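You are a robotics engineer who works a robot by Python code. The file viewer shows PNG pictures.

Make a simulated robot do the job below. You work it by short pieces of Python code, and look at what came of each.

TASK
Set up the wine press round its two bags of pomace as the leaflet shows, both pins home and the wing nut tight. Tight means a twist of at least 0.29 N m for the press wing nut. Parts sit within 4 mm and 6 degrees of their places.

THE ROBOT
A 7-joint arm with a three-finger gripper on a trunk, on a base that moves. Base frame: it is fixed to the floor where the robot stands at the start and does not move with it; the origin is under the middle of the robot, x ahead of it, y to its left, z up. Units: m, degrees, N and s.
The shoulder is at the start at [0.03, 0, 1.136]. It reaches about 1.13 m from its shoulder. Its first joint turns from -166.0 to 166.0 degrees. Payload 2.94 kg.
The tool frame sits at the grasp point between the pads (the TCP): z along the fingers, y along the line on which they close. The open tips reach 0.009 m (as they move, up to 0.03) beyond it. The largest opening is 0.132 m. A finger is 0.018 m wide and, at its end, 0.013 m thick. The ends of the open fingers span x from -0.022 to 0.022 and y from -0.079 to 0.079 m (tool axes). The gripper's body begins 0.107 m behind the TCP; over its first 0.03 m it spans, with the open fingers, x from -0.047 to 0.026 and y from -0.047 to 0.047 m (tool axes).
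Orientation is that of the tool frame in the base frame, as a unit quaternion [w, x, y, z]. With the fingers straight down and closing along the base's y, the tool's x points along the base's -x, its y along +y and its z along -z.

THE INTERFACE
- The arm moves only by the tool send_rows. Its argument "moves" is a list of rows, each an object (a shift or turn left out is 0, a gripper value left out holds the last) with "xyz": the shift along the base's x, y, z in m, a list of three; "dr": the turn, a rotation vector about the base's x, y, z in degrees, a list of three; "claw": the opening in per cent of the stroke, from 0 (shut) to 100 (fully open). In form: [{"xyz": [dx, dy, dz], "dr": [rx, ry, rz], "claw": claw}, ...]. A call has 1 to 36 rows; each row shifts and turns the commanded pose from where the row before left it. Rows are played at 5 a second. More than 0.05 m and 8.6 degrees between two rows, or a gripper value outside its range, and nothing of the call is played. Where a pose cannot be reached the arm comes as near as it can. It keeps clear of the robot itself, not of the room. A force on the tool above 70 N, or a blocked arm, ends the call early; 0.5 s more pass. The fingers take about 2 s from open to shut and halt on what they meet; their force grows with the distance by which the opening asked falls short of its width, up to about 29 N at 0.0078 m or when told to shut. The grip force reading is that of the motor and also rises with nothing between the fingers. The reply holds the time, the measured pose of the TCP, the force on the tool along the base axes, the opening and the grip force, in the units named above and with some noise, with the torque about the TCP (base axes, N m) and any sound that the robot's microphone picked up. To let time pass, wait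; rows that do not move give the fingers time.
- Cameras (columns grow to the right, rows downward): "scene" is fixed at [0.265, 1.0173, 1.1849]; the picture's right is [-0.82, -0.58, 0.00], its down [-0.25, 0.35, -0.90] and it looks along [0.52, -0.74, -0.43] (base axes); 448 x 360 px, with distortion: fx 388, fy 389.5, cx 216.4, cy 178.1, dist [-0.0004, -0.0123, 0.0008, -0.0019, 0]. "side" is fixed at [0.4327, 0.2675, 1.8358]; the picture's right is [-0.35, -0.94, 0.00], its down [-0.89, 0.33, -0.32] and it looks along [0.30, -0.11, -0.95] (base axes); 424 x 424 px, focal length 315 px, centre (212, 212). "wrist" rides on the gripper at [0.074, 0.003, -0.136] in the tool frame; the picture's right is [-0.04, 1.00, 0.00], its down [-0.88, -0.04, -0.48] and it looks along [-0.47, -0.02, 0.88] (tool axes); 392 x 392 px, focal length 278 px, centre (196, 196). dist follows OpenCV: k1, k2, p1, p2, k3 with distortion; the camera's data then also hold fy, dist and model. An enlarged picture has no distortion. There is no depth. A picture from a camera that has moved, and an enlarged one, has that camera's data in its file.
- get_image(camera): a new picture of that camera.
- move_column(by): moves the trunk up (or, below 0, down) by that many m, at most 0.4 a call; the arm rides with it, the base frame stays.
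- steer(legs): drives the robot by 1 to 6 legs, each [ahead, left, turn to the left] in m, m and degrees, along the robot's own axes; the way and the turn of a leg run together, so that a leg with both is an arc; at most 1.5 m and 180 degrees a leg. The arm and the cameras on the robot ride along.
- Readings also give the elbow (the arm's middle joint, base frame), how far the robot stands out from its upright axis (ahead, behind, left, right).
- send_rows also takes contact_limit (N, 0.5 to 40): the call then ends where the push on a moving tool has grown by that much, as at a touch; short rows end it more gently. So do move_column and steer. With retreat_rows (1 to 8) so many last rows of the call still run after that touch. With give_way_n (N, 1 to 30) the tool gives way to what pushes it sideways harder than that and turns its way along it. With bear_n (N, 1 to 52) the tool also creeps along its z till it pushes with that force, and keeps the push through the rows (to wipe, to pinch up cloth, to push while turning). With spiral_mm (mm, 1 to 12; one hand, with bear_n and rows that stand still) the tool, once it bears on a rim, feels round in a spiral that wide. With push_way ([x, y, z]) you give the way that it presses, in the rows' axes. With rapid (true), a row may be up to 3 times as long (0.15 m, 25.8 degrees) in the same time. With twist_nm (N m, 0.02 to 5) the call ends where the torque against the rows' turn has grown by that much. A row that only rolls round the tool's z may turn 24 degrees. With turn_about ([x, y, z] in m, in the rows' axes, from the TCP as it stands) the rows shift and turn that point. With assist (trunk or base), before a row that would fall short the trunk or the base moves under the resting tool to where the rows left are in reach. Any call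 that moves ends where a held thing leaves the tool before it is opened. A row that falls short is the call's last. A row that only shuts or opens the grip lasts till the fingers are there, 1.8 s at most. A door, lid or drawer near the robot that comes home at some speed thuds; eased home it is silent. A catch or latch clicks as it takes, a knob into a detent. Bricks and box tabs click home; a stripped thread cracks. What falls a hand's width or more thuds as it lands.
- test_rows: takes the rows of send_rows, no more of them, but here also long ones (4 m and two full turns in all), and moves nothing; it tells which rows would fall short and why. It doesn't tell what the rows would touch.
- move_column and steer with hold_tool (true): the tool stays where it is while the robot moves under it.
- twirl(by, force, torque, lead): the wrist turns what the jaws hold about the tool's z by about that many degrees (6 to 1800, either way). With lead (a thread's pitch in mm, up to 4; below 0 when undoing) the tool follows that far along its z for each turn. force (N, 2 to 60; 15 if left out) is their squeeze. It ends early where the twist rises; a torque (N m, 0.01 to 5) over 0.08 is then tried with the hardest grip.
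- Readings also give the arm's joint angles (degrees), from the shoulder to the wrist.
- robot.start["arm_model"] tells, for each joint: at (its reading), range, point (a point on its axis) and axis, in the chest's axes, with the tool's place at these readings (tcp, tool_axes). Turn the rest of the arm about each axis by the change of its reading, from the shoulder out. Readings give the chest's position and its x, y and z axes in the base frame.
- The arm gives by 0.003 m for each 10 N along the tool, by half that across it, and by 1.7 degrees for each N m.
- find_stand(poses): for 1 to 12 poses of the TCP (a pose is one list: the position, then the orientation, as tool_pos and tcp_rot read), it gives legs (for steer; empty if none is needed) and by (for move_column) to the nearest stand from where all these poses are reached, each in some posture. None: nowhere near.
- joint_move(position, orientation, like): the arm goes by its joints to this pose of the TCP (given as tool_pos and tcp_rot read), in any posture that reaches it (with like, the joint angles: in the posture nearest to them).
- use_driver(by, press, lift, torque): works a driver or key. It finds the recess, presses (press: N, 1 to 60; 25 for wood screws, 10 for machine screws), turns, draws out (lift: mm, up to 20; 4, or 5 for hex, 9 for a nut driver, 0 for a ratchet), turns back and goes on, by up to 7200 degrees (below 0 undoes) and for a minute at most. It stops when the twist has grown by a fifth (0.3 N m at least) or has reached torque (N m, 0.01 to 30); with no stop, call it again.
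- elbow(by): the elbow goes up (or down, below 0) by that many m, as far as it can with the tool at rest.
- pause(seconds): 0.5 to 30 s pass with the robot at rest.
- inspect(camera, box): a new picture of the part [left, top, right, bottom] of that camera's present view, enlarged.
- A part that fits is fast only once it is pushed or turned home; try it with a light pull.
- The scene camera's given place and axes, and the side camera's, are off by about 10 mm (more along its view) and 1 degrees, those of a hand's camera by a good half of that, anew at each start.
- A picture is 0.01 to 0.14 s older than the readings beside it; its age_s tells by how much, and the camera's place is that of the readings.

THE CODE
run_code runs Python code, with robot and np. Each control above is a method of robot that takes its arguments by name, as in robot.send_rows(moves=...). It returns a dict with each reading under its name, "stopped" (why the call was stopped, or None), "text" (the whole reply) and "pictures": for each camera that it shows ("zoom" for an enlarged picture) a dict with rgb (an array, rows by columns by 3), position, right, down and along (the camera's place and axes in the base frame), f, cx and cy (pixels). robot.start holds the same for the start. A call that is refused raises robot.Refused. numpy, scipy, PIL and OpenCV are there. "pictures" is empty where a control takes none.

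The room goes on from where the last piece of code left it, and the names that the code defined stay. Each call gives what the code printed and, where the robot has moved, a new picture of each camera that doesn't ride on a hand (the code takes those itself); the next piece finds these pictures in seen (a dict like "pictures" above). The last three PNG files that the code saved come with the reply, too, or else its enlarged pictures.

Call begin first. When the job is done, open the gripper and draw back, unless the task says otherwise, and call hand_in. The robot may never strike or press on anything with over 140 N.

Request:
begin()

```text
The code runs in /workdir/runs/start0.
t: 0.0
tool_pos: [0.4571, -0.2423, 1.0012]
tcp_rot: [0.0, 0.0, 1.0, -0.002]
ft_force: [-0.2, -0.2, -0.2]
moment: [-0.03, 0.02, -0.03]
width: 0.132
gripper_force: 0.1
joint angles: [32.5, 6.5, 22.1, 107.2, 1.5, 43.9, -33.6]
elbow: [0.1703, -0.0907, 1.534]
trunk travel left (down, up): [-0.2, 0.34]
robot x, y, heading: [-0.0004, -0.0026, 0.2]
stands out: [0.523, 0.27, 0.312, 0.33]
chest position: [0.0145, 0.0177, 1.1393]
chest axes: [[0.9999, -0.0002, -0.0132], [0.0, 0.9999, -0.0162], [0.0132, 0.0162, 0.9998]]
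at 0 s; pictures: scene, side
```

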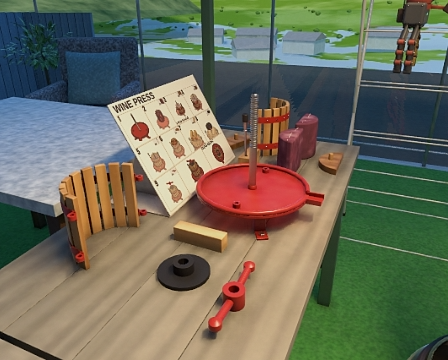

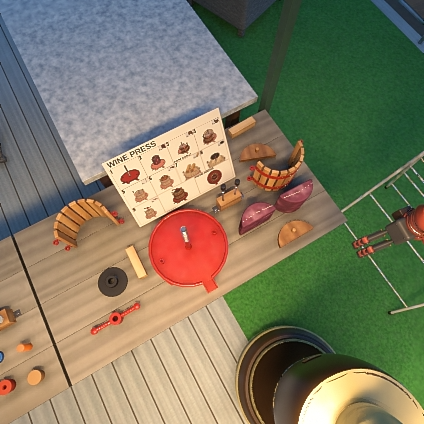

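```python
from PIL import Image
import cv2, json
def save(p,name,scale=1):
    im=Image.fromarray(p['rgb'] if isinstance(p,dict) else p)
    if scale!=1: im=im.resize((int(im.width*scale),int(im.height*scale)),Image.LANCZOS)
    im.save(name)
r=robot.inspect(camera='side',box=[98,100,242,232]); save(r['pictures']['zoom'],'a.png'); print(r['pictures']['zoom']['rgb'].shape, r['text'])
r=robot.inspect(camera='scene',box=[100,70,240,220]); save(r['pictures']['zoom'],'b.png')
print({k:v for k,v in robot.start.items() if k not in ('pictures','text')})
```

```text
(424, 424, 3) 2.94 times; it has an f, cx and cy of its own
{'stopped': None, 't': 0.0, 'tool_pos': [0.4571, -0.2423, 1.0012], 'tcp_rot': [0.0, 0.0, 1.0, -0.002], 'ft_force': [-0.2, -0.2, -0.2], 'moment': [-0.03, 0.02, -0.03], 'width': 0.132, 'gripper_force': 0.1, 'joint angles': [32.5, 6.5, 22.1, 107.2, 1.5, 43.9, -33.6], 'elbow': [0.1703, -0.0907, 1.534], 'trunk travel left (down, up)': [-0.2, 0.34], 'robot x, y, heading': [-0.0004, -0.0026, 0.2], 'stands out': [0.523, 0.27, 0.312, 0.33], 'chest position': [0.0145, 0.0177, 1.1393], 'chest axes': [[0.9999, -0.0002, -0.0132], [0.0, 0.9999, -0.0162], [0.0132, 0.0162, 0.9998]], 'arm_model': {'at': [32.52, 6.52, 22.1, 107.2, 1.51, 43.87, -33.58], 'range': [[-164.0, 164.0], [-84.0, 118.0], [-26.0, 95.0], [2.0, 147.0], [-164.0, 164.0], [-115.0, 115.0], [-172.0, 172.0]], 'point': [[0.0174, -0.0154, -0.1808], [0.015, -0.0183, -0.0028], [0.0335, -0.0355, 0.2194], [0.1523, -0.1156, 0.396], [0.2559, -0.18, 0.3306], [0.4235, -0.2819, 0.1298], [0.4254, -0.2799, 0.0598]], 'axis': [[0.0132, 0.0162, -0.9998], [0.5373, 0.8431, 0.0207], [0.5373, 0.8431, 0.0207], [0.5373, 0.8431, 0.0207], [0.5971, -0.3629, -0.7153], [0.5528, 0.8324, 0.0392], [0.0277, 0.0286, -0.9992]], 'slides': [False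, False, False, False, False, False, False], 'tcp': [0.4309, -0.2742, -0.138], 'tool_axes': [[-0.9996, 0.0008, -0.0277], [0.0, 0.9996, 0.0286], [0.0277, 0.0286, -0.9992]]}}
at 0 s; pictures: a.png, b.png
```

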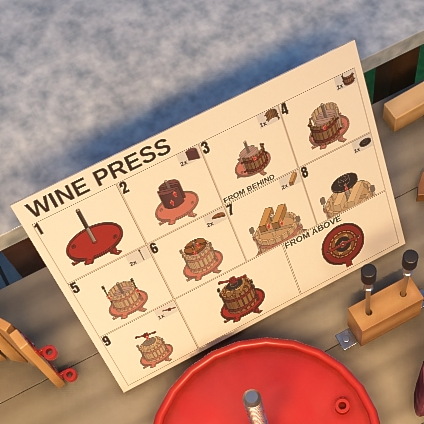

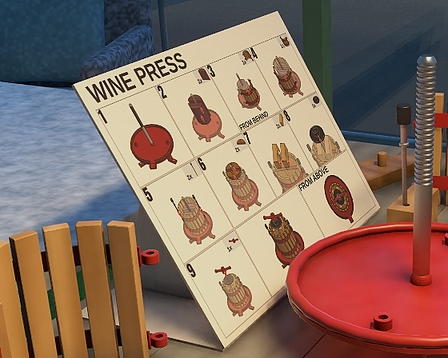

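```python
def tiles(cam,x0,y0,nx,ny,s=70,sy=None):
    rows=[]
    sy=sy or s
    for j in range(ny):
        row=[]
        for i in range(nx):
            r=robot.inspect(camera=cam,box=[x0+i*s,y0+j*sy,x0+(i+1)*s,y0+(j+1)*sy])
            row.append(r['pictures']['zoom']['rgb'])
        rows.append(np.hstack(row))
    return np.vstack(rows)
im=tiles('side',98,100,2,2); save(im,'a.png',1.5)
im=tiles('side',200,105,2,2); save(im,'b.png',1.3)
im=tiles('side',40,185,3,2); save(im,'c.png',1)
```

```text
at 0 s; pictures: a.png, b.png, c.png
```

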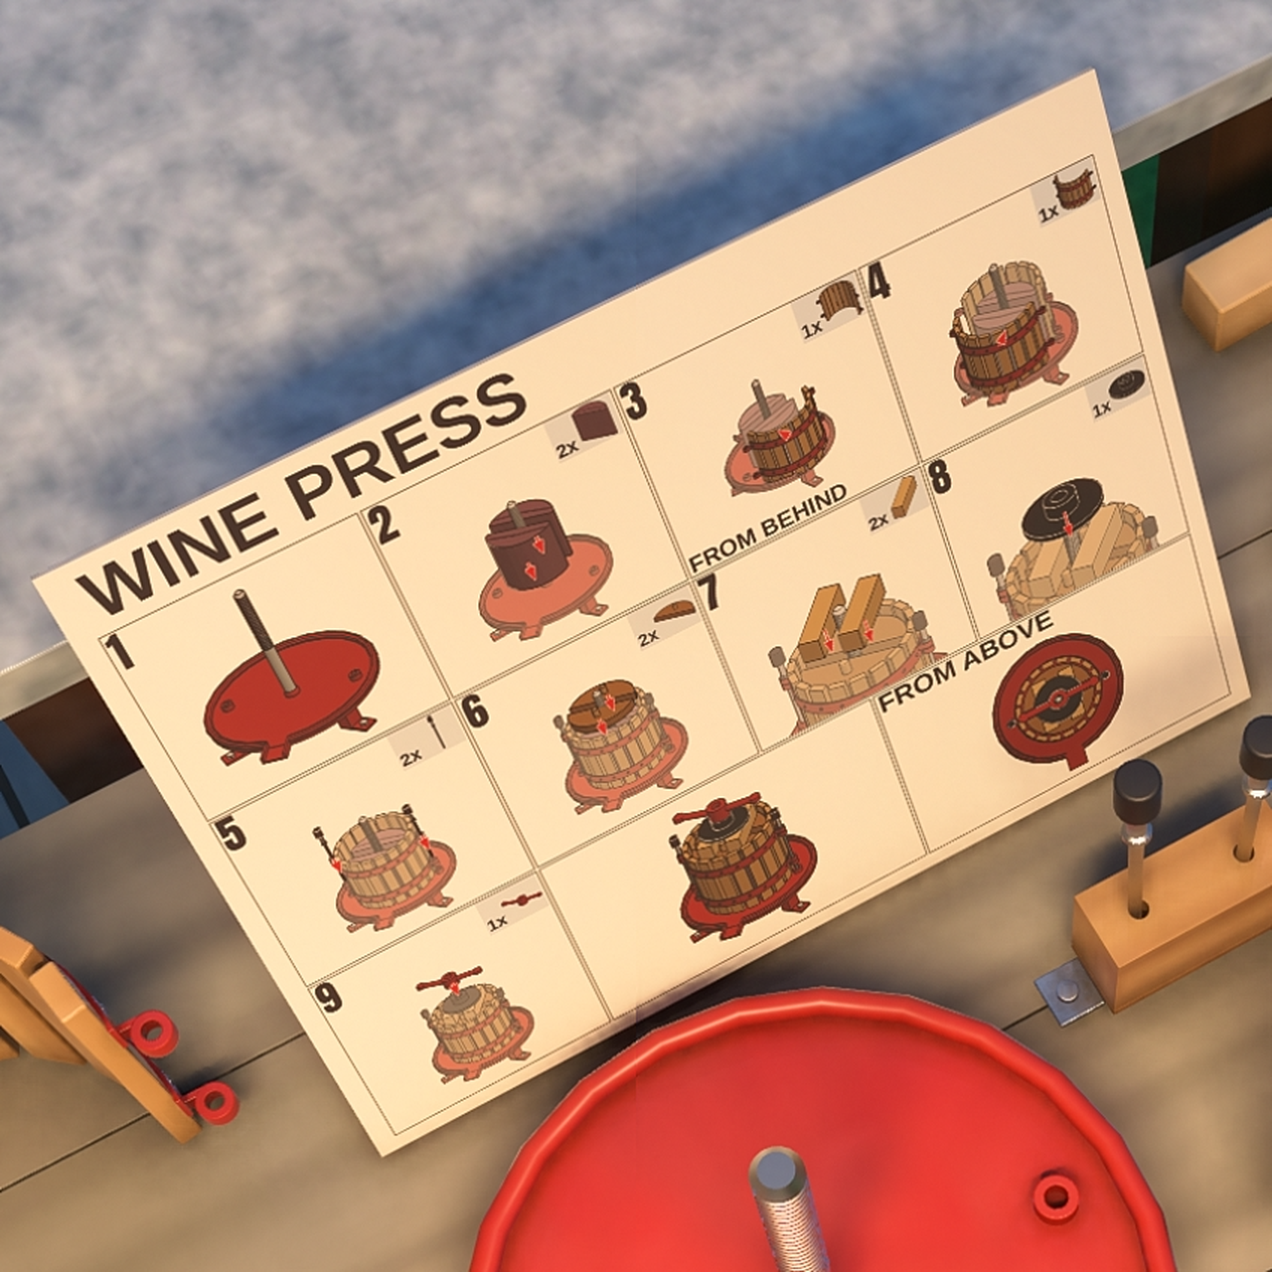

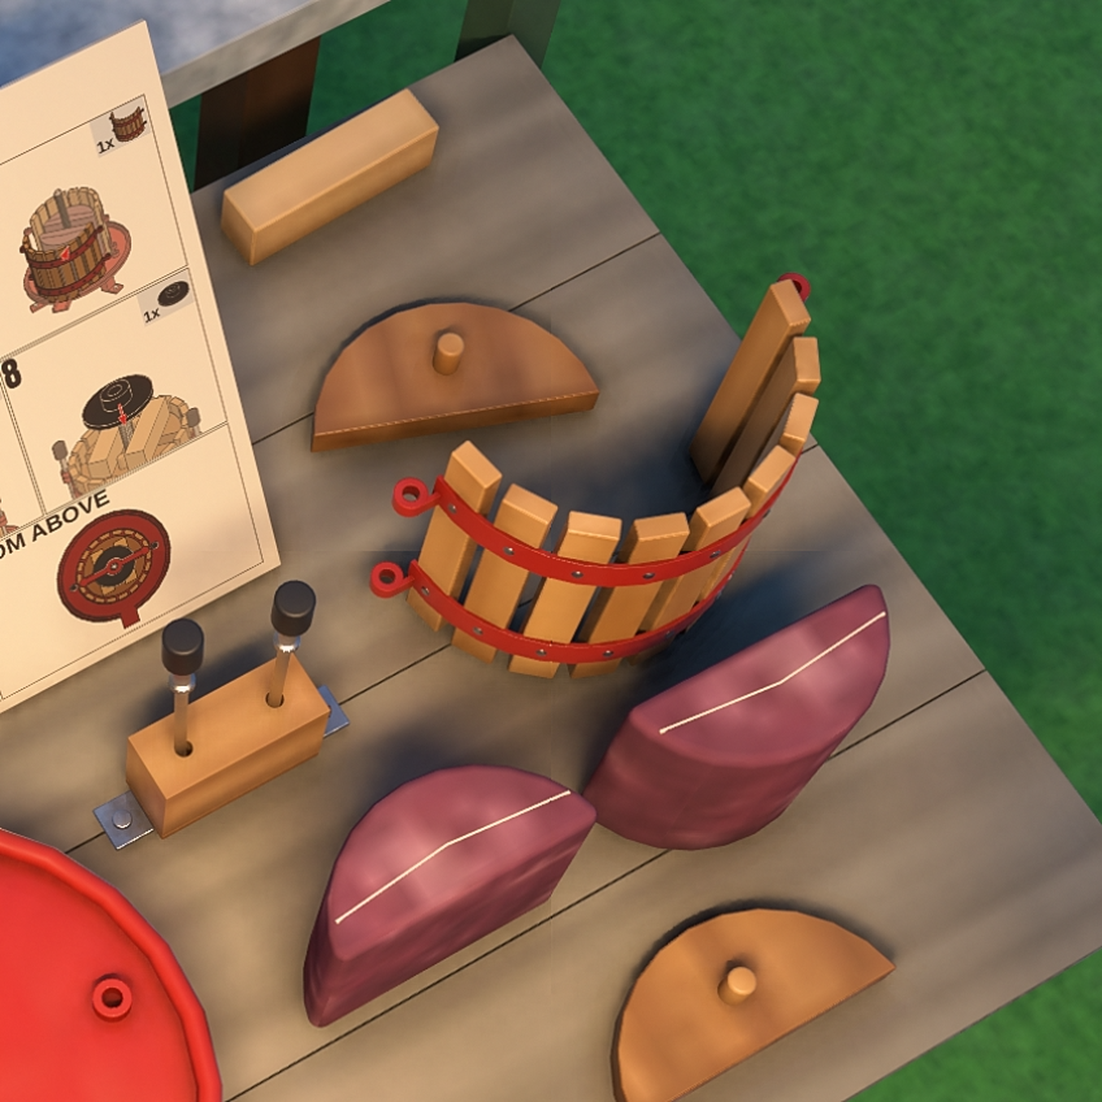

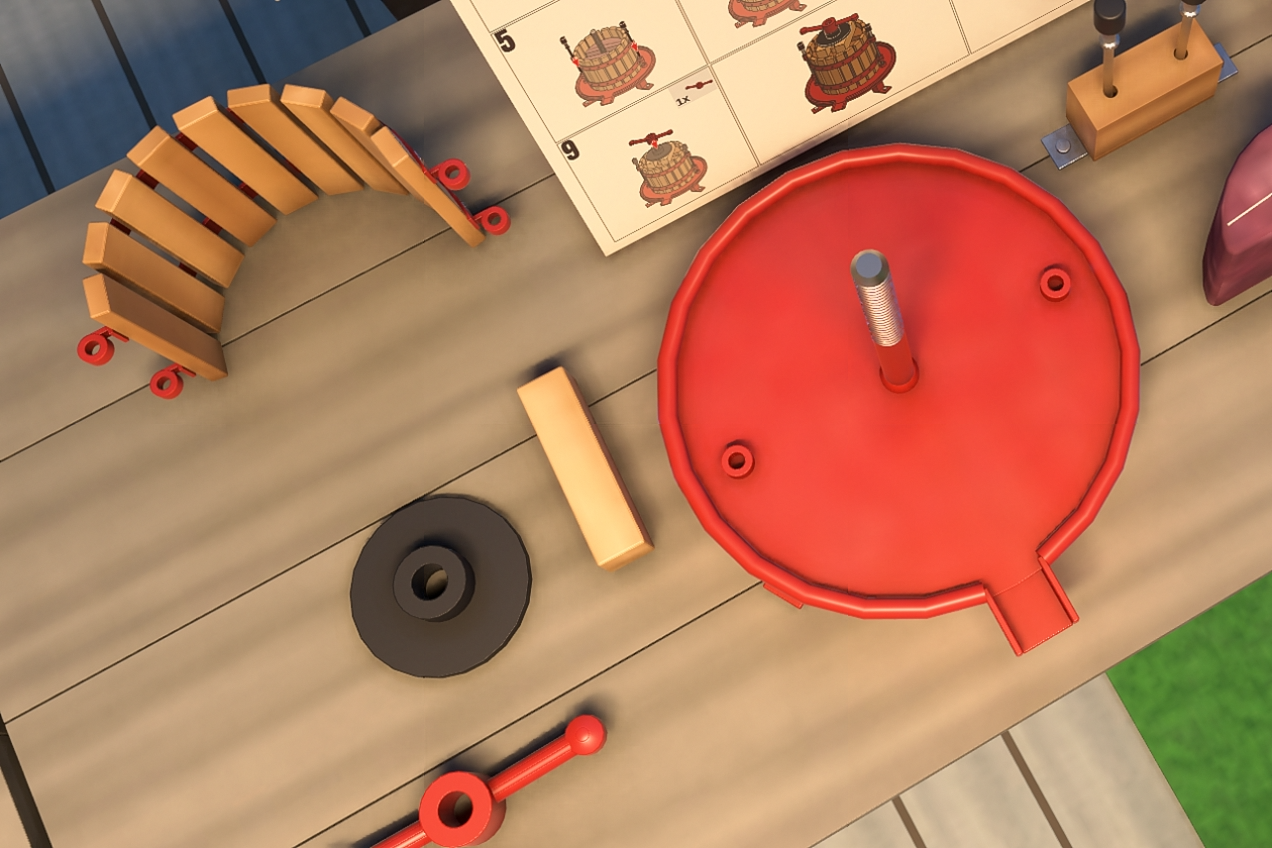

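```python
from scipy.spatial.transform import Rotation as Rot
np.set_printoptions(precision=4,suppress=True,linewidth=160)
def ray(p,u,v):
    x=(u-p['cx'])/p['f']; y=(v-p['cy'])/p.get('fy',p['f'])
    if p.get('dist') is not None:
        K=np.array([[p['f'],0,p['cx']],[0,p.get('fy',p['f']),p['cy']],[0,0,1]])
        x,y=cv2.undistortPoints(np.array([[[u,v]]],float),K,np.array(p['dist'],float))[0,0]
    d=np.array(p['along'])+x*np.array(p['right'])+y*np.array(p['down'])
    return np.array(p['position'],float),d/np.linalg.norm(d)
def onz(p,u,v,z):
    o,d=ray(p,u,v); return o+d*(z-o[2])/d[2]
def tri(*obs):
    A=np.zeros((3,3));b=np.zeros(3);R=[]
    for p,u,v in obs:
        o,d=ray(p,u,v);M=np.eye(3)-np.outer(d,d);A+=M;b+=M@o;R.append((M,o))
    X=np.linalg.solve(A,b)
    return X,[round(float(np.linalg.norm(M@(X-o))),4) for M,o in R]
def proj(p,X):
    X=np.array(X,float);d=X-np.array(p['position'])
    z=d@np.array(p['along'])
    return np.stack([p['cx']+p['f']*(d@np.array(p['right']))/z,p['cy']+p.get('fy',p['f'])*(d@np.array(p['down']))/z],-1)
S0=robot.start['pictures']
for k,v in S0.items(): print(k,{a:b for a,b in v.items() if a!='rgb'})
r=robot.inspect(camera='scene',box=[190,85,265,145]); print({a:b for a,b in r['pictures']['zoom'].items() if a!='rgb'})
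im=tiles('scene',190,85,3,3,s=56,sy=45); save(im,'a.png',1)
im=tiles('scene',50,150,3,3,s=75,sy=60); save(im,'b.png',1)
w=robot.get_image(camera='wrist')['pictures']['wrist']; save(w,'c.png',2);print({a:b for a,b in w.items() if a!='rgb'})
```

```text
scene {'position': array([0.265 , 1.0173, 1.1849]), 'right': array([-0.8168, -0.5769,  0.    ]), 'down': array([-0.2472,  0.3501, -0.9035]), 'along': array([ 0.5212, -0.738 , -0.4286]), 'f': 388.0, 'cx': 216.4, 'cy': 178.1, 'fy': 389.5, 'dist': array([-0.0004, -0.0123,  0.0008, -0.0019,  0.    ]), 'model': 'radial', 'age_s': 0.088}
wrist {'position': array([ 0.3838, -0.2373,  1.1351]), 'right': array([ 0.0429,  0.999 , -0.0045]), 'down': array([ 0.8787, -0.0356,  0.4761]), 'along': array([ 0.4755, -0.0244, -0.8793]), 'f': 277.6, 'cx': 196.0, 'cy': 196.0, 'age_s': 0.079}
side {'position': array([0.4327, 0.2675, 1.8358]), 'right': array([-0.3495, -0.9369,  0.    ]), 'down': array([-0.8891,  0.3317, -0.3154]), 'along': array([ 0.2955, -0.1102, -0.949 ]), 'f': 315.0, 'cx': 212.0, 'cy': 212.0, 'age_s': 0.11}
{'position': array([0.265 , 1.0173, 1.1849]), 'right': array([-0.8168, -0.5769,  0.    ]), 'down': array([-0.2472,  0.3501, -0.9035]), 'along': array([ 0.5212, -0.738 , -0.4286]), 'f': 2316.5, 'cx': 157.3, 'cy': 554.9, 'age_s': 0.088}
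{'position': array([ 0.3838, -0.2373,  1.1351]), 'right': array([ 0.0429,  0.999 , -0.0045]), 'down': array([ 0.8787, -0.0356,  0.4761]), 'along': array([ 0.4755, -0.0244, -0.8793]), 'f': 277.6, 'cx': 196.0, 'cy': 196.0, 'age_s': 0.079}
at 0 s; pictures: a.png, b.png, c.png
```

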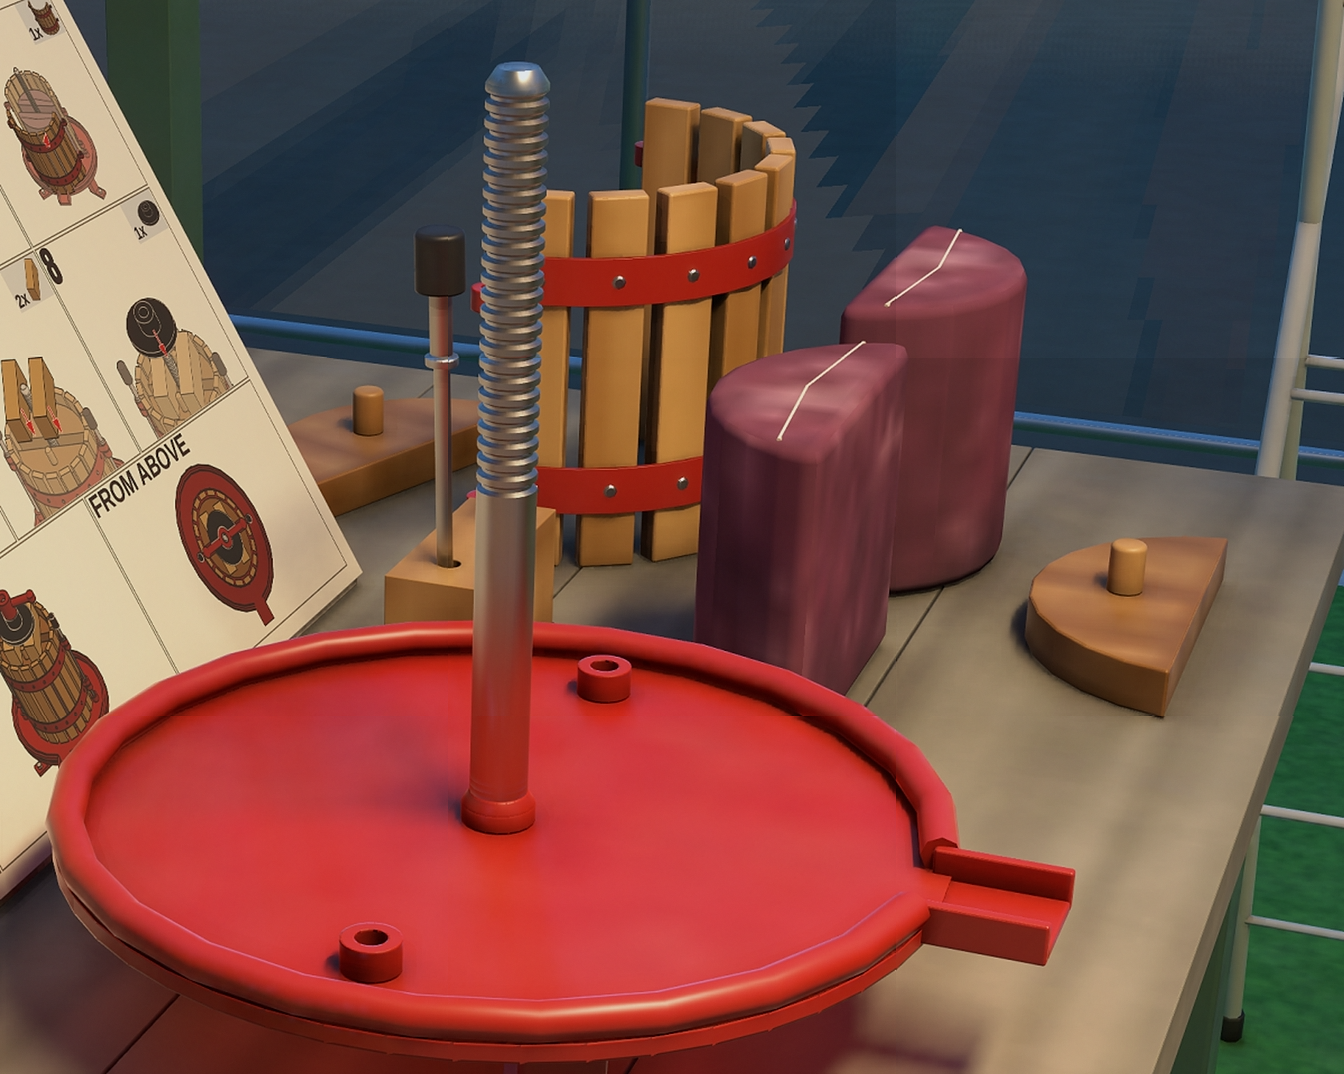

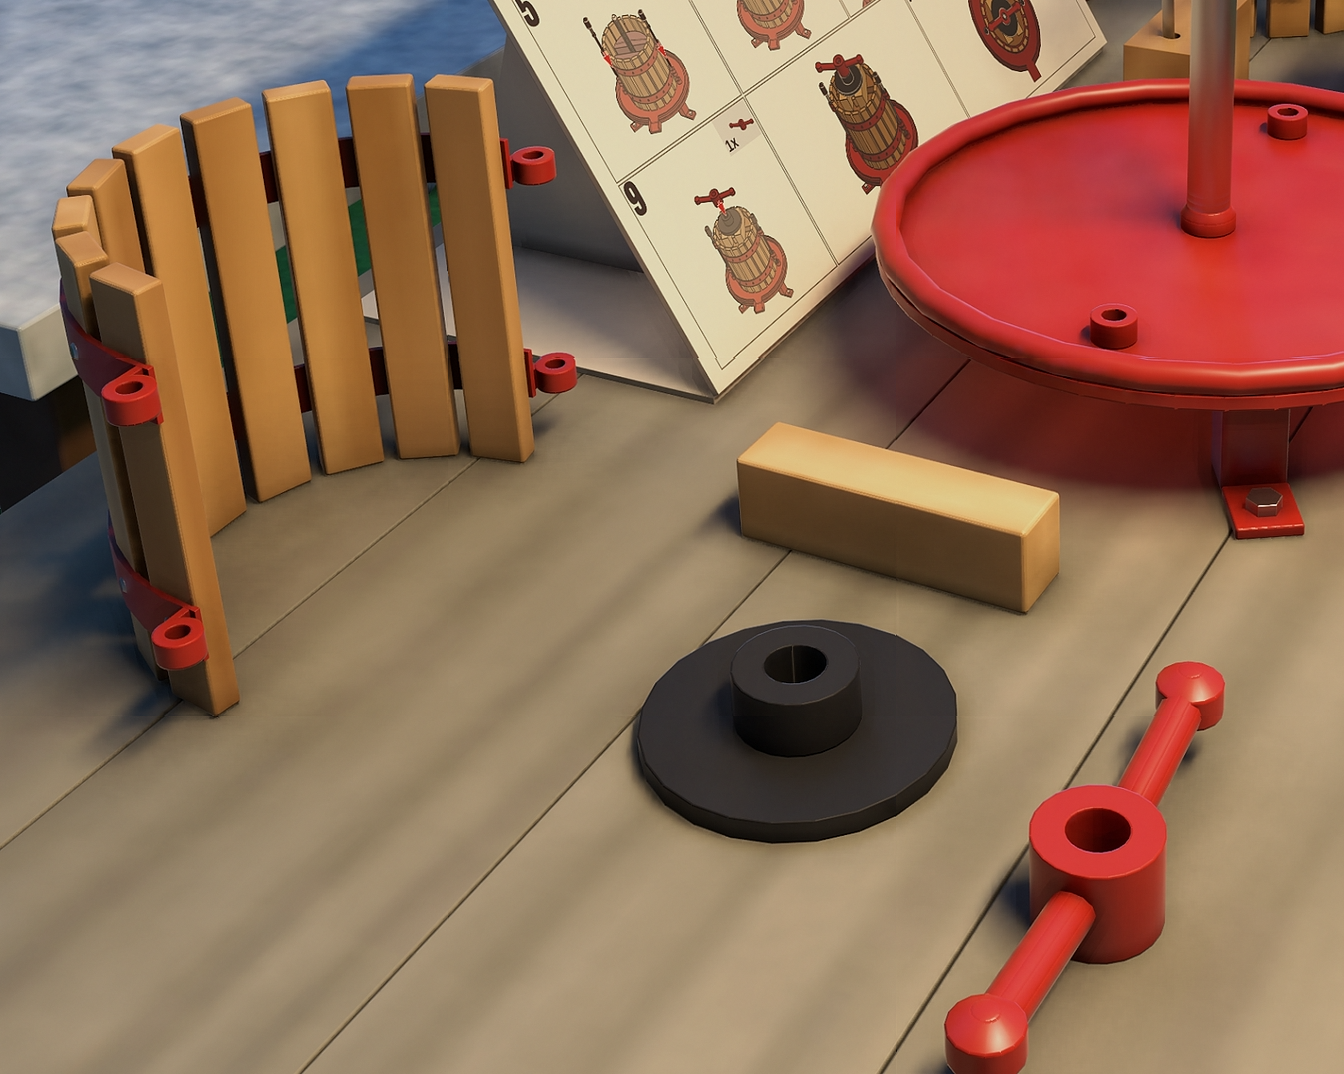

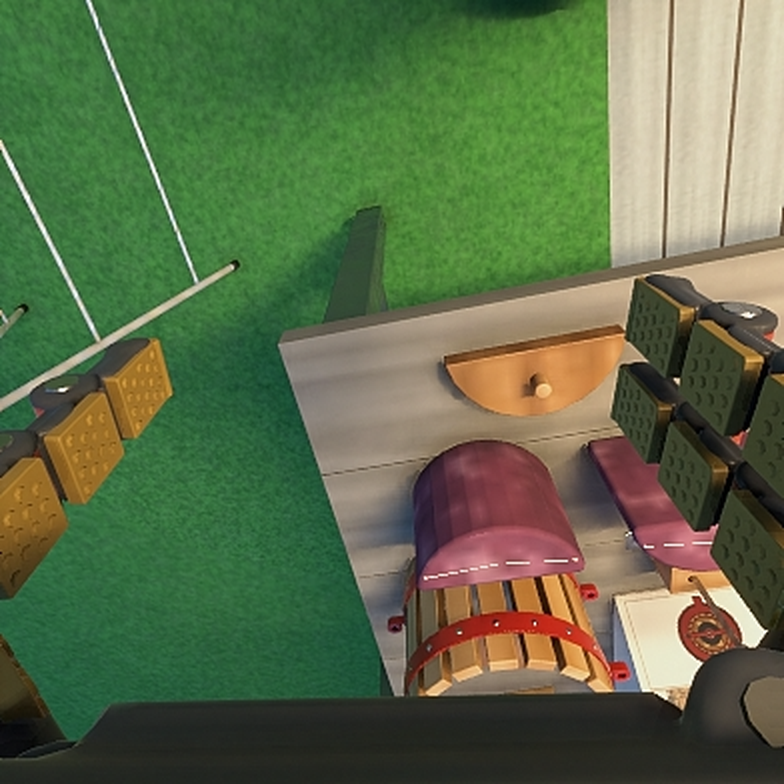

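```python
SIZE={'side':(424,424),'scene':(448,360),'wrist':(392,392)}
F0={'side':315.0,'scene':388.0,'wrist':277.6}
def mosaic(cam,box,k=6):
    W,H=SIZE[cam]; sx,sy=W/k,H/k
    x0,y0,x1,y1=box
    nx=int(np.ceil((x1-x0)/(sx-2)));ny=int(np.ceil((y1-y0)/(sy-2)))
    C={'side':(212,212),'scene':(216.4,178.1),'wrist':(196,196)}[cam]
    f=F0[cam]*k; cx=(C[0]-x0)*k; cy=(C[1]-y0)*k
    out=np.zeros((int((y1-y0)*k),int((x1-x0)*k),3),np.uint8)
    for j in range(ny):
        for i in range(nx):
            a=min(x0+i*(sx-2)-0.7,W-sx);b=min(y0+j*(sy-2)-0.7,H-sy);a=max(a,0);b=max(b,0)
            z=robot.inspect(camera=cam,box=[a,b,a+sx,b+sy])['pictures']['zoom']
            s=f/z['f']
            M=np.array([[s,0,cx-s*z['cx']+0.5*(s-1)],[0,s,cy-s*z['cy']+0.5*(s-1)]])
            wv=cv2.warpAffine(z['rgb'],M,(out.shape[1],out.shape[0]),flags=cv2.INTER_CUBIC,borderMode=cv2.BORDER_REPLICATE)
            m=cv2.warpAffine(np.full(z['rgb'].shape[:2],255,np.uint8),M,(out.shape[1],out.shape[0]),flags=cv2.INTER_NEAREST)>0
            out[m]=wv[m]
    p={kk:z[kk] for kk in ('position','right','down','along')}
    p.update(rgb=out,f=f,cx=cx,cy=cy);return p
sd=S0['side'];sc=S0['scene']
A=lambda u,v:(sc,190+u/8,85+v/7.96)
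B=lambda u,v:(sc,50+u/5.973,150+v/5.967)
b_=lambda u,v:(sd,200+u/7.874,105+v/7.874)
c_=lambda u,v:(sd,40+u/6.057,185+v/6.057)
print('spindle top',tri(A(517,65),c_(869,266)))
print('sock L',tri(A(371,937),c_(737,460)))
print('sock R',tri(A(604,665),c_(1055,283)))
print('spindle base',tri(A(498,812),c_(899,374)))
print('disc top',tri(B(796,663),c_(429,581)))
print('nut top',tri(B(1098,829),c_(455,808)))
print('block corner',tri(B(1026,612),c_(612,575)))
print('knob near',tri(A(1128,545),b_(741,980)))
print('knob far',tri(A(368,390),b_(449,346)))
print('pin1 top',tri(A(439,232),b_(183,637)))
print('eye L top',tri(B(128,388),c_(94,348)))
print('eye R top',tri(B(533,154),c_(452,173)))
print('eye L low',tri(B(177,632),c_(165,383)))
print('eye R low',tri(B(555,361),c_(494,220)))
print('bag1 ctr',tri(A(807,386),b_(447,845)))
print('bag2 ctr',tri(A(940,267),b_(780,683)))
print('plate corner',tri(A(1227,540),b_(895,966)))
print('leaflet corner',tri(B(716,400),c_(607,255)))
```

```text
spindle top (array([0.6854, 0.2637, 0.9839]), [0.0066, 0.0066])
sock L (array([0.6654, 0.3669, 0.7614]), [0.0034, 0.0034])
sock R (array([0.701 , 0.163 , 0.7613]), [0.0052, 0.0052])
spindle base (array([0.6827, 0.2653, 0.7537]), [0.0043, 0.0043])
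disc top (array([0.6674, 0.5567, 0.7194]), [0.0009, 0.0009])
nut top (array([0.5413, 0.5726, 0.7262]), [0.0007, 0.0007])
block corner (array([0.6401, 0.4622, 0.6938]), [0.0026, 0.0026])
knob near (array([ 0.6163, -0.1137,  0.7342]), [0.007, 0.007])
knob far (array([ 0.9716, -0.1193,  0.7247]), [0.0078, 0.0078])
pin1 top (array([0.811 , 0.0921, 0.8748]), [0.0072, 0.0072])
eye L top (array([0.8312, 0.6701, 0.8207]), [0.0016, 0.0016])
eye R top (array([0.866 , 0.4647, 0.8108]), [0.0032, 0.0032])
eye L low (array([0.8302, 0.6701, 0.7309]), [0.0008, 0.0008])
eye R low (array([0.8648, 0.4651, 0.7213]), [0.0026, 0.0026])
bag1 ctr (array([0.7026, 0.0087, 0.8161]), [0.0071, 0.0071])
bag2 ctr (array([ 0.7216, -0.1586,  0.8168]), [0.0082, 0.0082])
plate corner (array([ 0.6003, -0.1909,  0.715 ]), [0.007, 0.007])
leaflet corner (array([0.8307, 0.4106, 0.6885]), [0.0025, 0.0025])
at 0 s; pictures: none, as the robot has not moved
```

```python
R0=np.diag([-1.,1,-1])
def Rz(a): return Rot.from_euler('z',a,degrees=True).as_matrix()
def Ry(a): return Rot.from_euler('y',a,degrees=True).as_matrix()
def Rx(a): return Rot.from_euler('x',a,degrees=True).as_matrix()
def ori(yaw=0,pitch=0,roll=0):
    # pitch>0: fingers point ahead (along the yawed x)
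    return Rz(yaw)@Ry(-pitch)@Rx(roll)@R0
def q2R(q): return Rot.from_quat([q[1],q[2],q[3],q[0]]).as_matrix()
def R2q(R):
    q=Rot.from_matrix(R).as_quat(); return [q[3],q[0],q[1],q[2]]
ST=dict(robot.start)
def upd(r):
    global ST
    if 'tool_pos' in r: ST=r
    return r
def pos(): return np.array(ST['tool_pos'],float)
def rot(): return q2R(ST['tcp_rot'])
def yawof(R=None):
    R=rot() if R is None else R
    return np.degrees(np.arctan2(-R[0,1],R[1,1]))
def show(r=None,tag=''):
    r=r or ST
    R=q2R(r['tcp_rot'])
    print(tag,'t',r['t'],'pos',r['tool_pos'],'yaw %.1f'%yawof(R),'z',np.round(R[:,2],3),'F',r['ft_force'],'M',r['moment'],'w',r['width'],'g',r['gripper_force'],'J',np.round(r['joint angles']).astype(int).tolist(),'STOP:'+str(r['stopped']) if r['stopped'] else '', [ (k,r[k]) for k in r if 'sound' in k or 'heard' in k])
def mkrows(dp,dr,step=0.04,rstep=7.5,claw=None,ease=False):
    n=max(1,int(np.ceil(max(np.linalg.norm(dp)/step,np.linalg.norm(dr)/rstep))))
    wts=np.ones(n)
    if ease and n>=1:
        wts=np.r_[0.33,0.67,np.ones(max(n-1,0)),0.67,0.33]
    wts=wts/wts.sum()
    rows=[{'xyz':(np.array(dp)*w).tolist(),'dr':(np.array(dr)*w).tolist()} for w in wts]
    if claw is not None:
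        for x in rows:x['claw']=claw
    return rows
def delta(p=None,R=None):
    dp=np.zeros(3) if p is None else np.array(p,float)-pos()
    dr=np.zeros(3) if R is None else Rot.from_matrix(R@rot().T).as_rotvec(degrees=True)
    return dp,dr
def play(rows,quiet=False,**kw):
    for i in range(0,len(rows),36):
        r=upd(robot.send_rows(moves=rows[i:i+36],**kw))
        if r['stopped']: break
    if not quiet or r['stopped']: show(r)
    return r
def goto(p=None,R=None,step=0.04,rstep=7.5,claw=None,ease=True,quiet=False,**kw):
    dp,dr=delta(p,R)
    return play(mkrows(dp,dr,step,rstep,claw,ease),quiet=quiet,**kw)
def rel(dp=(0,0,0),dr=(0,0,0),step=0.04,rstep=7.5,claw=None,ease=False,quiet=False,**kw):
    return play(mkrows(np.array(dp,float),np.array(dr,float),step,rstep,claw,ease),quiet=quiet,**kw)
def test(p,R):
    dp,dr=delta(p,R)
    r=robot.test_rows(moves=[{'xyz':dp.tolist(),'dr':dr.tolist()}]); print(r['text']); return r
def wr():
    r=robot.get_image(camera='wrist'); upd(r); p=r['pictures']['wrist']; p['tp']=pos(); p['tR']=rot(); return p
r=goto([0.457,-0.24,1.15],ori(0))
print(r['text'])
test([0.75,0.26,1.12],ori(10))
```

```text
t 2.6 pos [0.4559, -0.2421, 1.1486] yaw -0.1 z [-0.    -0.006 -1.   ] F [-0.1, -0.1, -0.2] M [-0.04, -0.01, -0.02] w 0.132 g 0.1 J [33, 0, 14, 102, 1, 63, -33]  []
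t: 2.6
tool_pos: [0.4559, -0.2421, 1.1486]
tcp_rot: [0.0, 0.001, 1.0, -0.003]
ft_force: [-0.1, -0.1, -0.2]
moment: [-0.04, -0.01, -0.02]
width: 0.132
gripper_force: 0.1
joint angles: [32.8, 0.5, 14.1, 102.4, 1.1, 62.7, -33.2]
elbow: [0.1117, -0.0525, 1.5647]
joints allow a turn about the tool's z of: [200.0, -140.0]
trunk travel left (down, up): [-0.2, 0.34]
robot x, y, heading: [-0.0004, -0.0026, 0.2]
stands out: [0.518, 0.27, 0.312, 0.329]
chest position: [0.0142, 0.0178, 1.1393]
chest axes: [[0.9999, -0.0002, -0.013], [0.0, 0.9999, -0.0163], [0.013, 0.0163, 0.9998]]
every row is in reach
at 3 s; pictures: scene, side
```

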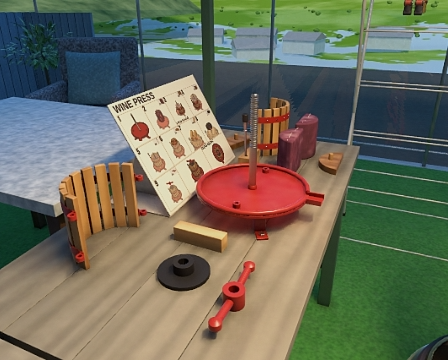

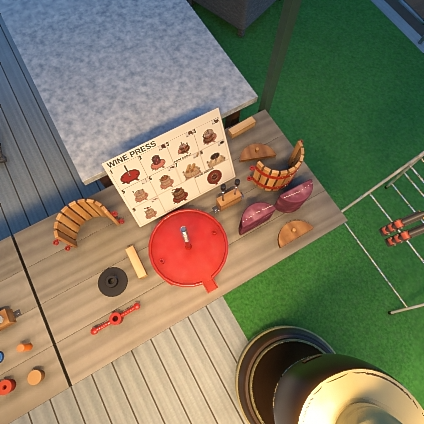

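```python
r=goto([0.76,0.27,1.10],ori(10,15))
w=wr(); save(w['rgb'][::-1,::-1],'a.png',2)
```

```text
t 7.4 pos [0.7601, 0.2725, 1.1008] yaw 10.2 z [ 0.254  0.051 -0.966] F [-0.8, 0.4, 0.8] M [0.01, 0.02, 0.01] w 0.132 g 0.1 J [-20, 28, 12, 71, -2, 53, 11]  []
at 7 s; pictures: scene, side, a.png
```

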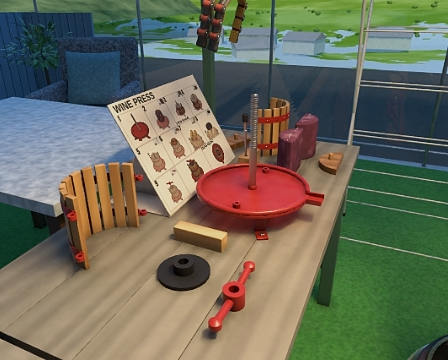

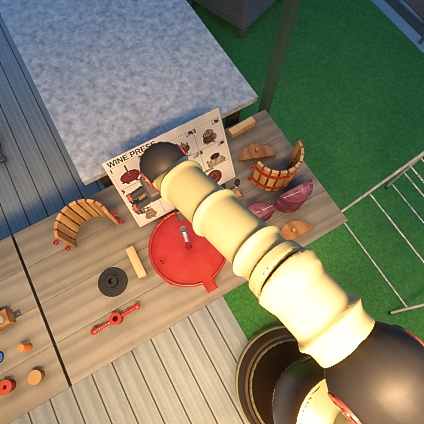

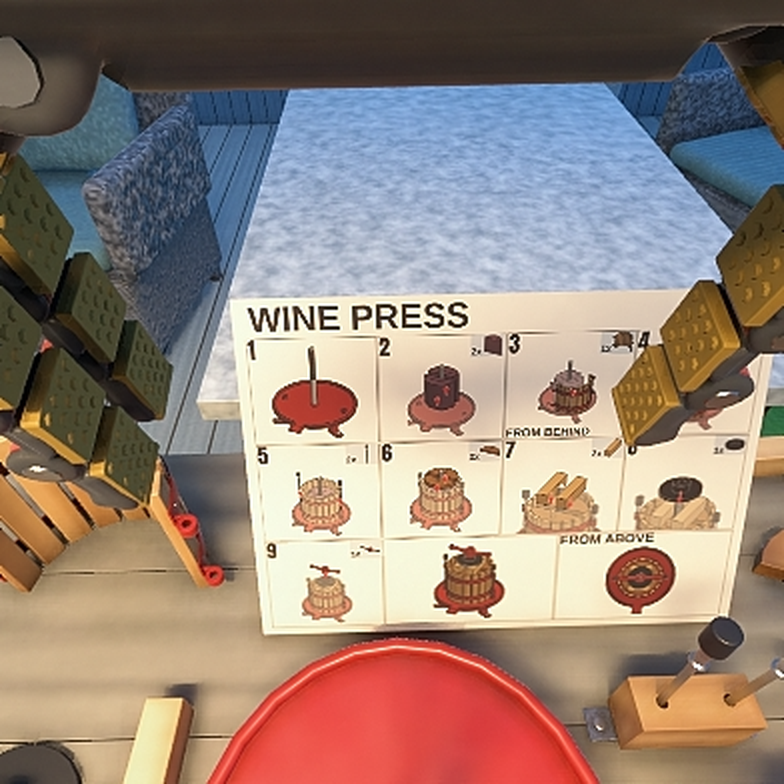

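```python
r=goto([0.80,0.19,1.06],ori(10,15))
w=wr(); 
m=mosaic('wrist',[60,70,370,260]); M=m['rgb'][::-1,::-1]; print(M.shape)
save(M,'a.png',0.8)
```

```text
t 8.9 pos [0.7999, 0.1882, 1.0606] yaw 10.2 z [ 0.254  0.05  -0.966] F [-0.3, -0.7, 0.4] M [0.01, -0.03, 0.02] w 0.132 g 0.0 J [-12, 32, 13, 69, 1, 50, 2]  []
(1140, 1860, 3)
at 9 s; pictures: scene, side, a.png
```

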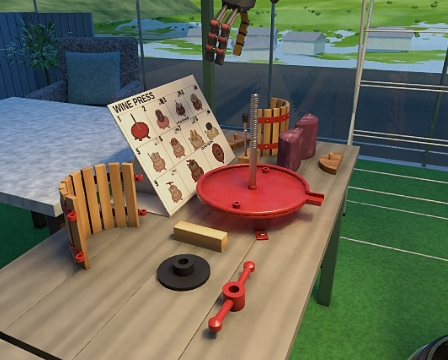

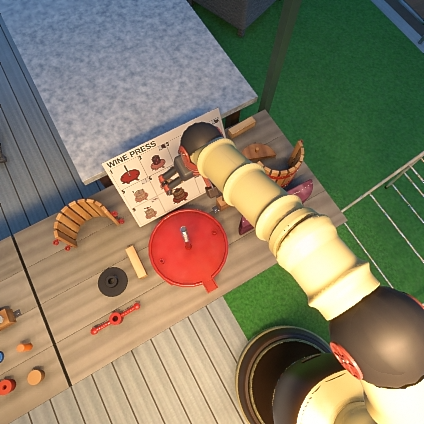

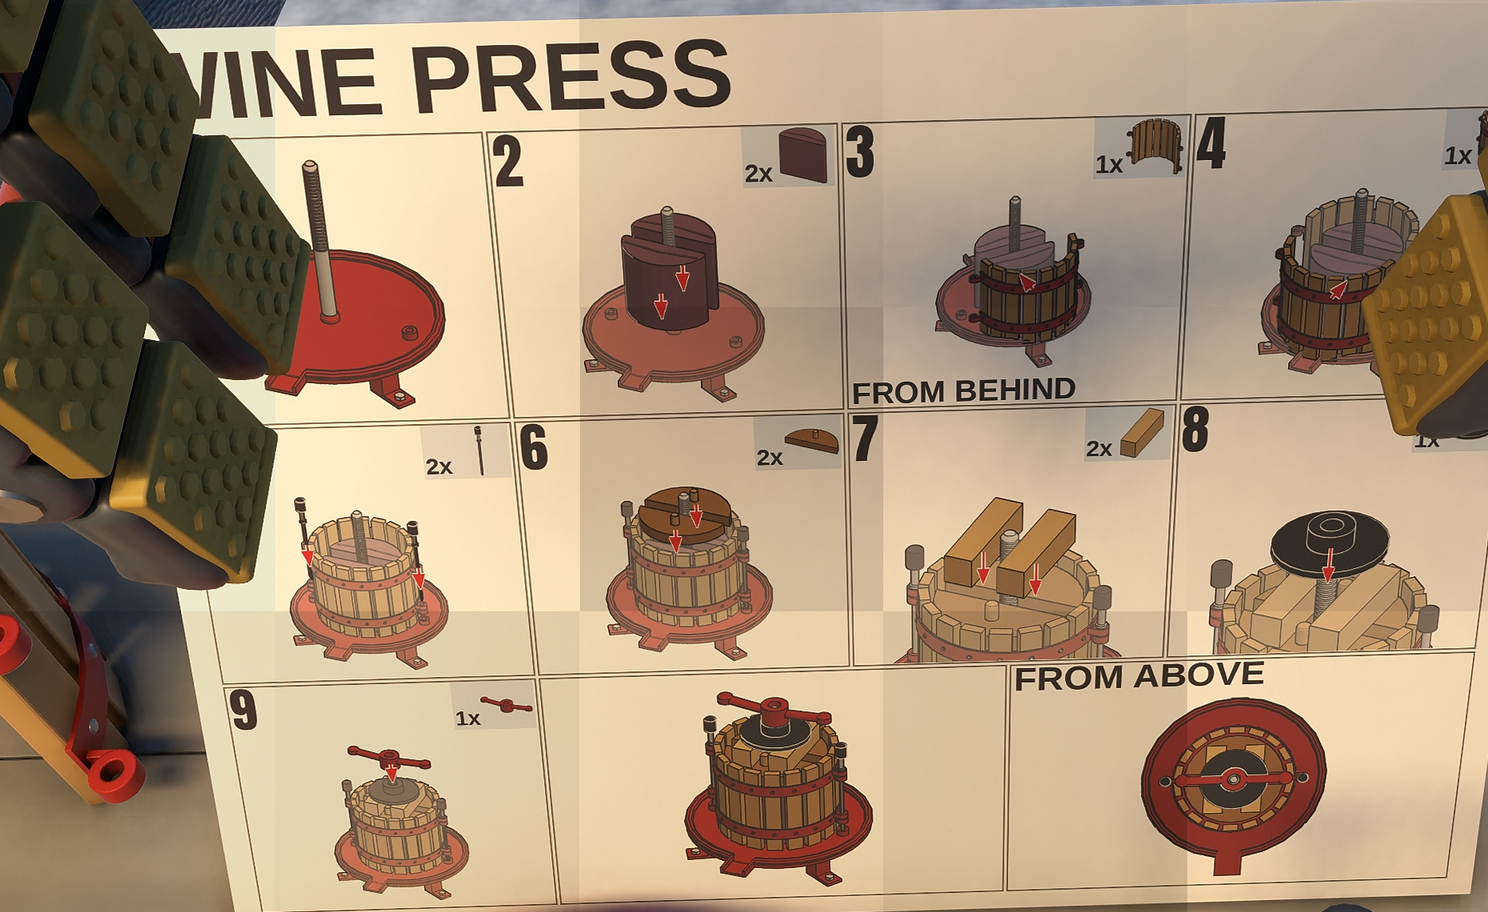

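```python
def crop(M,box,s): 
    x0,y0,x1,y1=[int(v) for v in box]
    return np.array(Image.fromarray(np.ascontiguousarray(M[y0:y1,x0:x1])).resize((int((x1-x0)*s),int((y1-y0)*s)),Image.LANCZOS))
save(crop(M,[1380,850,1700,1120],4),'a.png')
save(crop(M,[700,130,1860,520],1.5),'b.png')
save(crop(M,[1060,500,1860,850],2),'c.png')
```

```text
at 9 s; pictures: a.png, b.png, c.png
```

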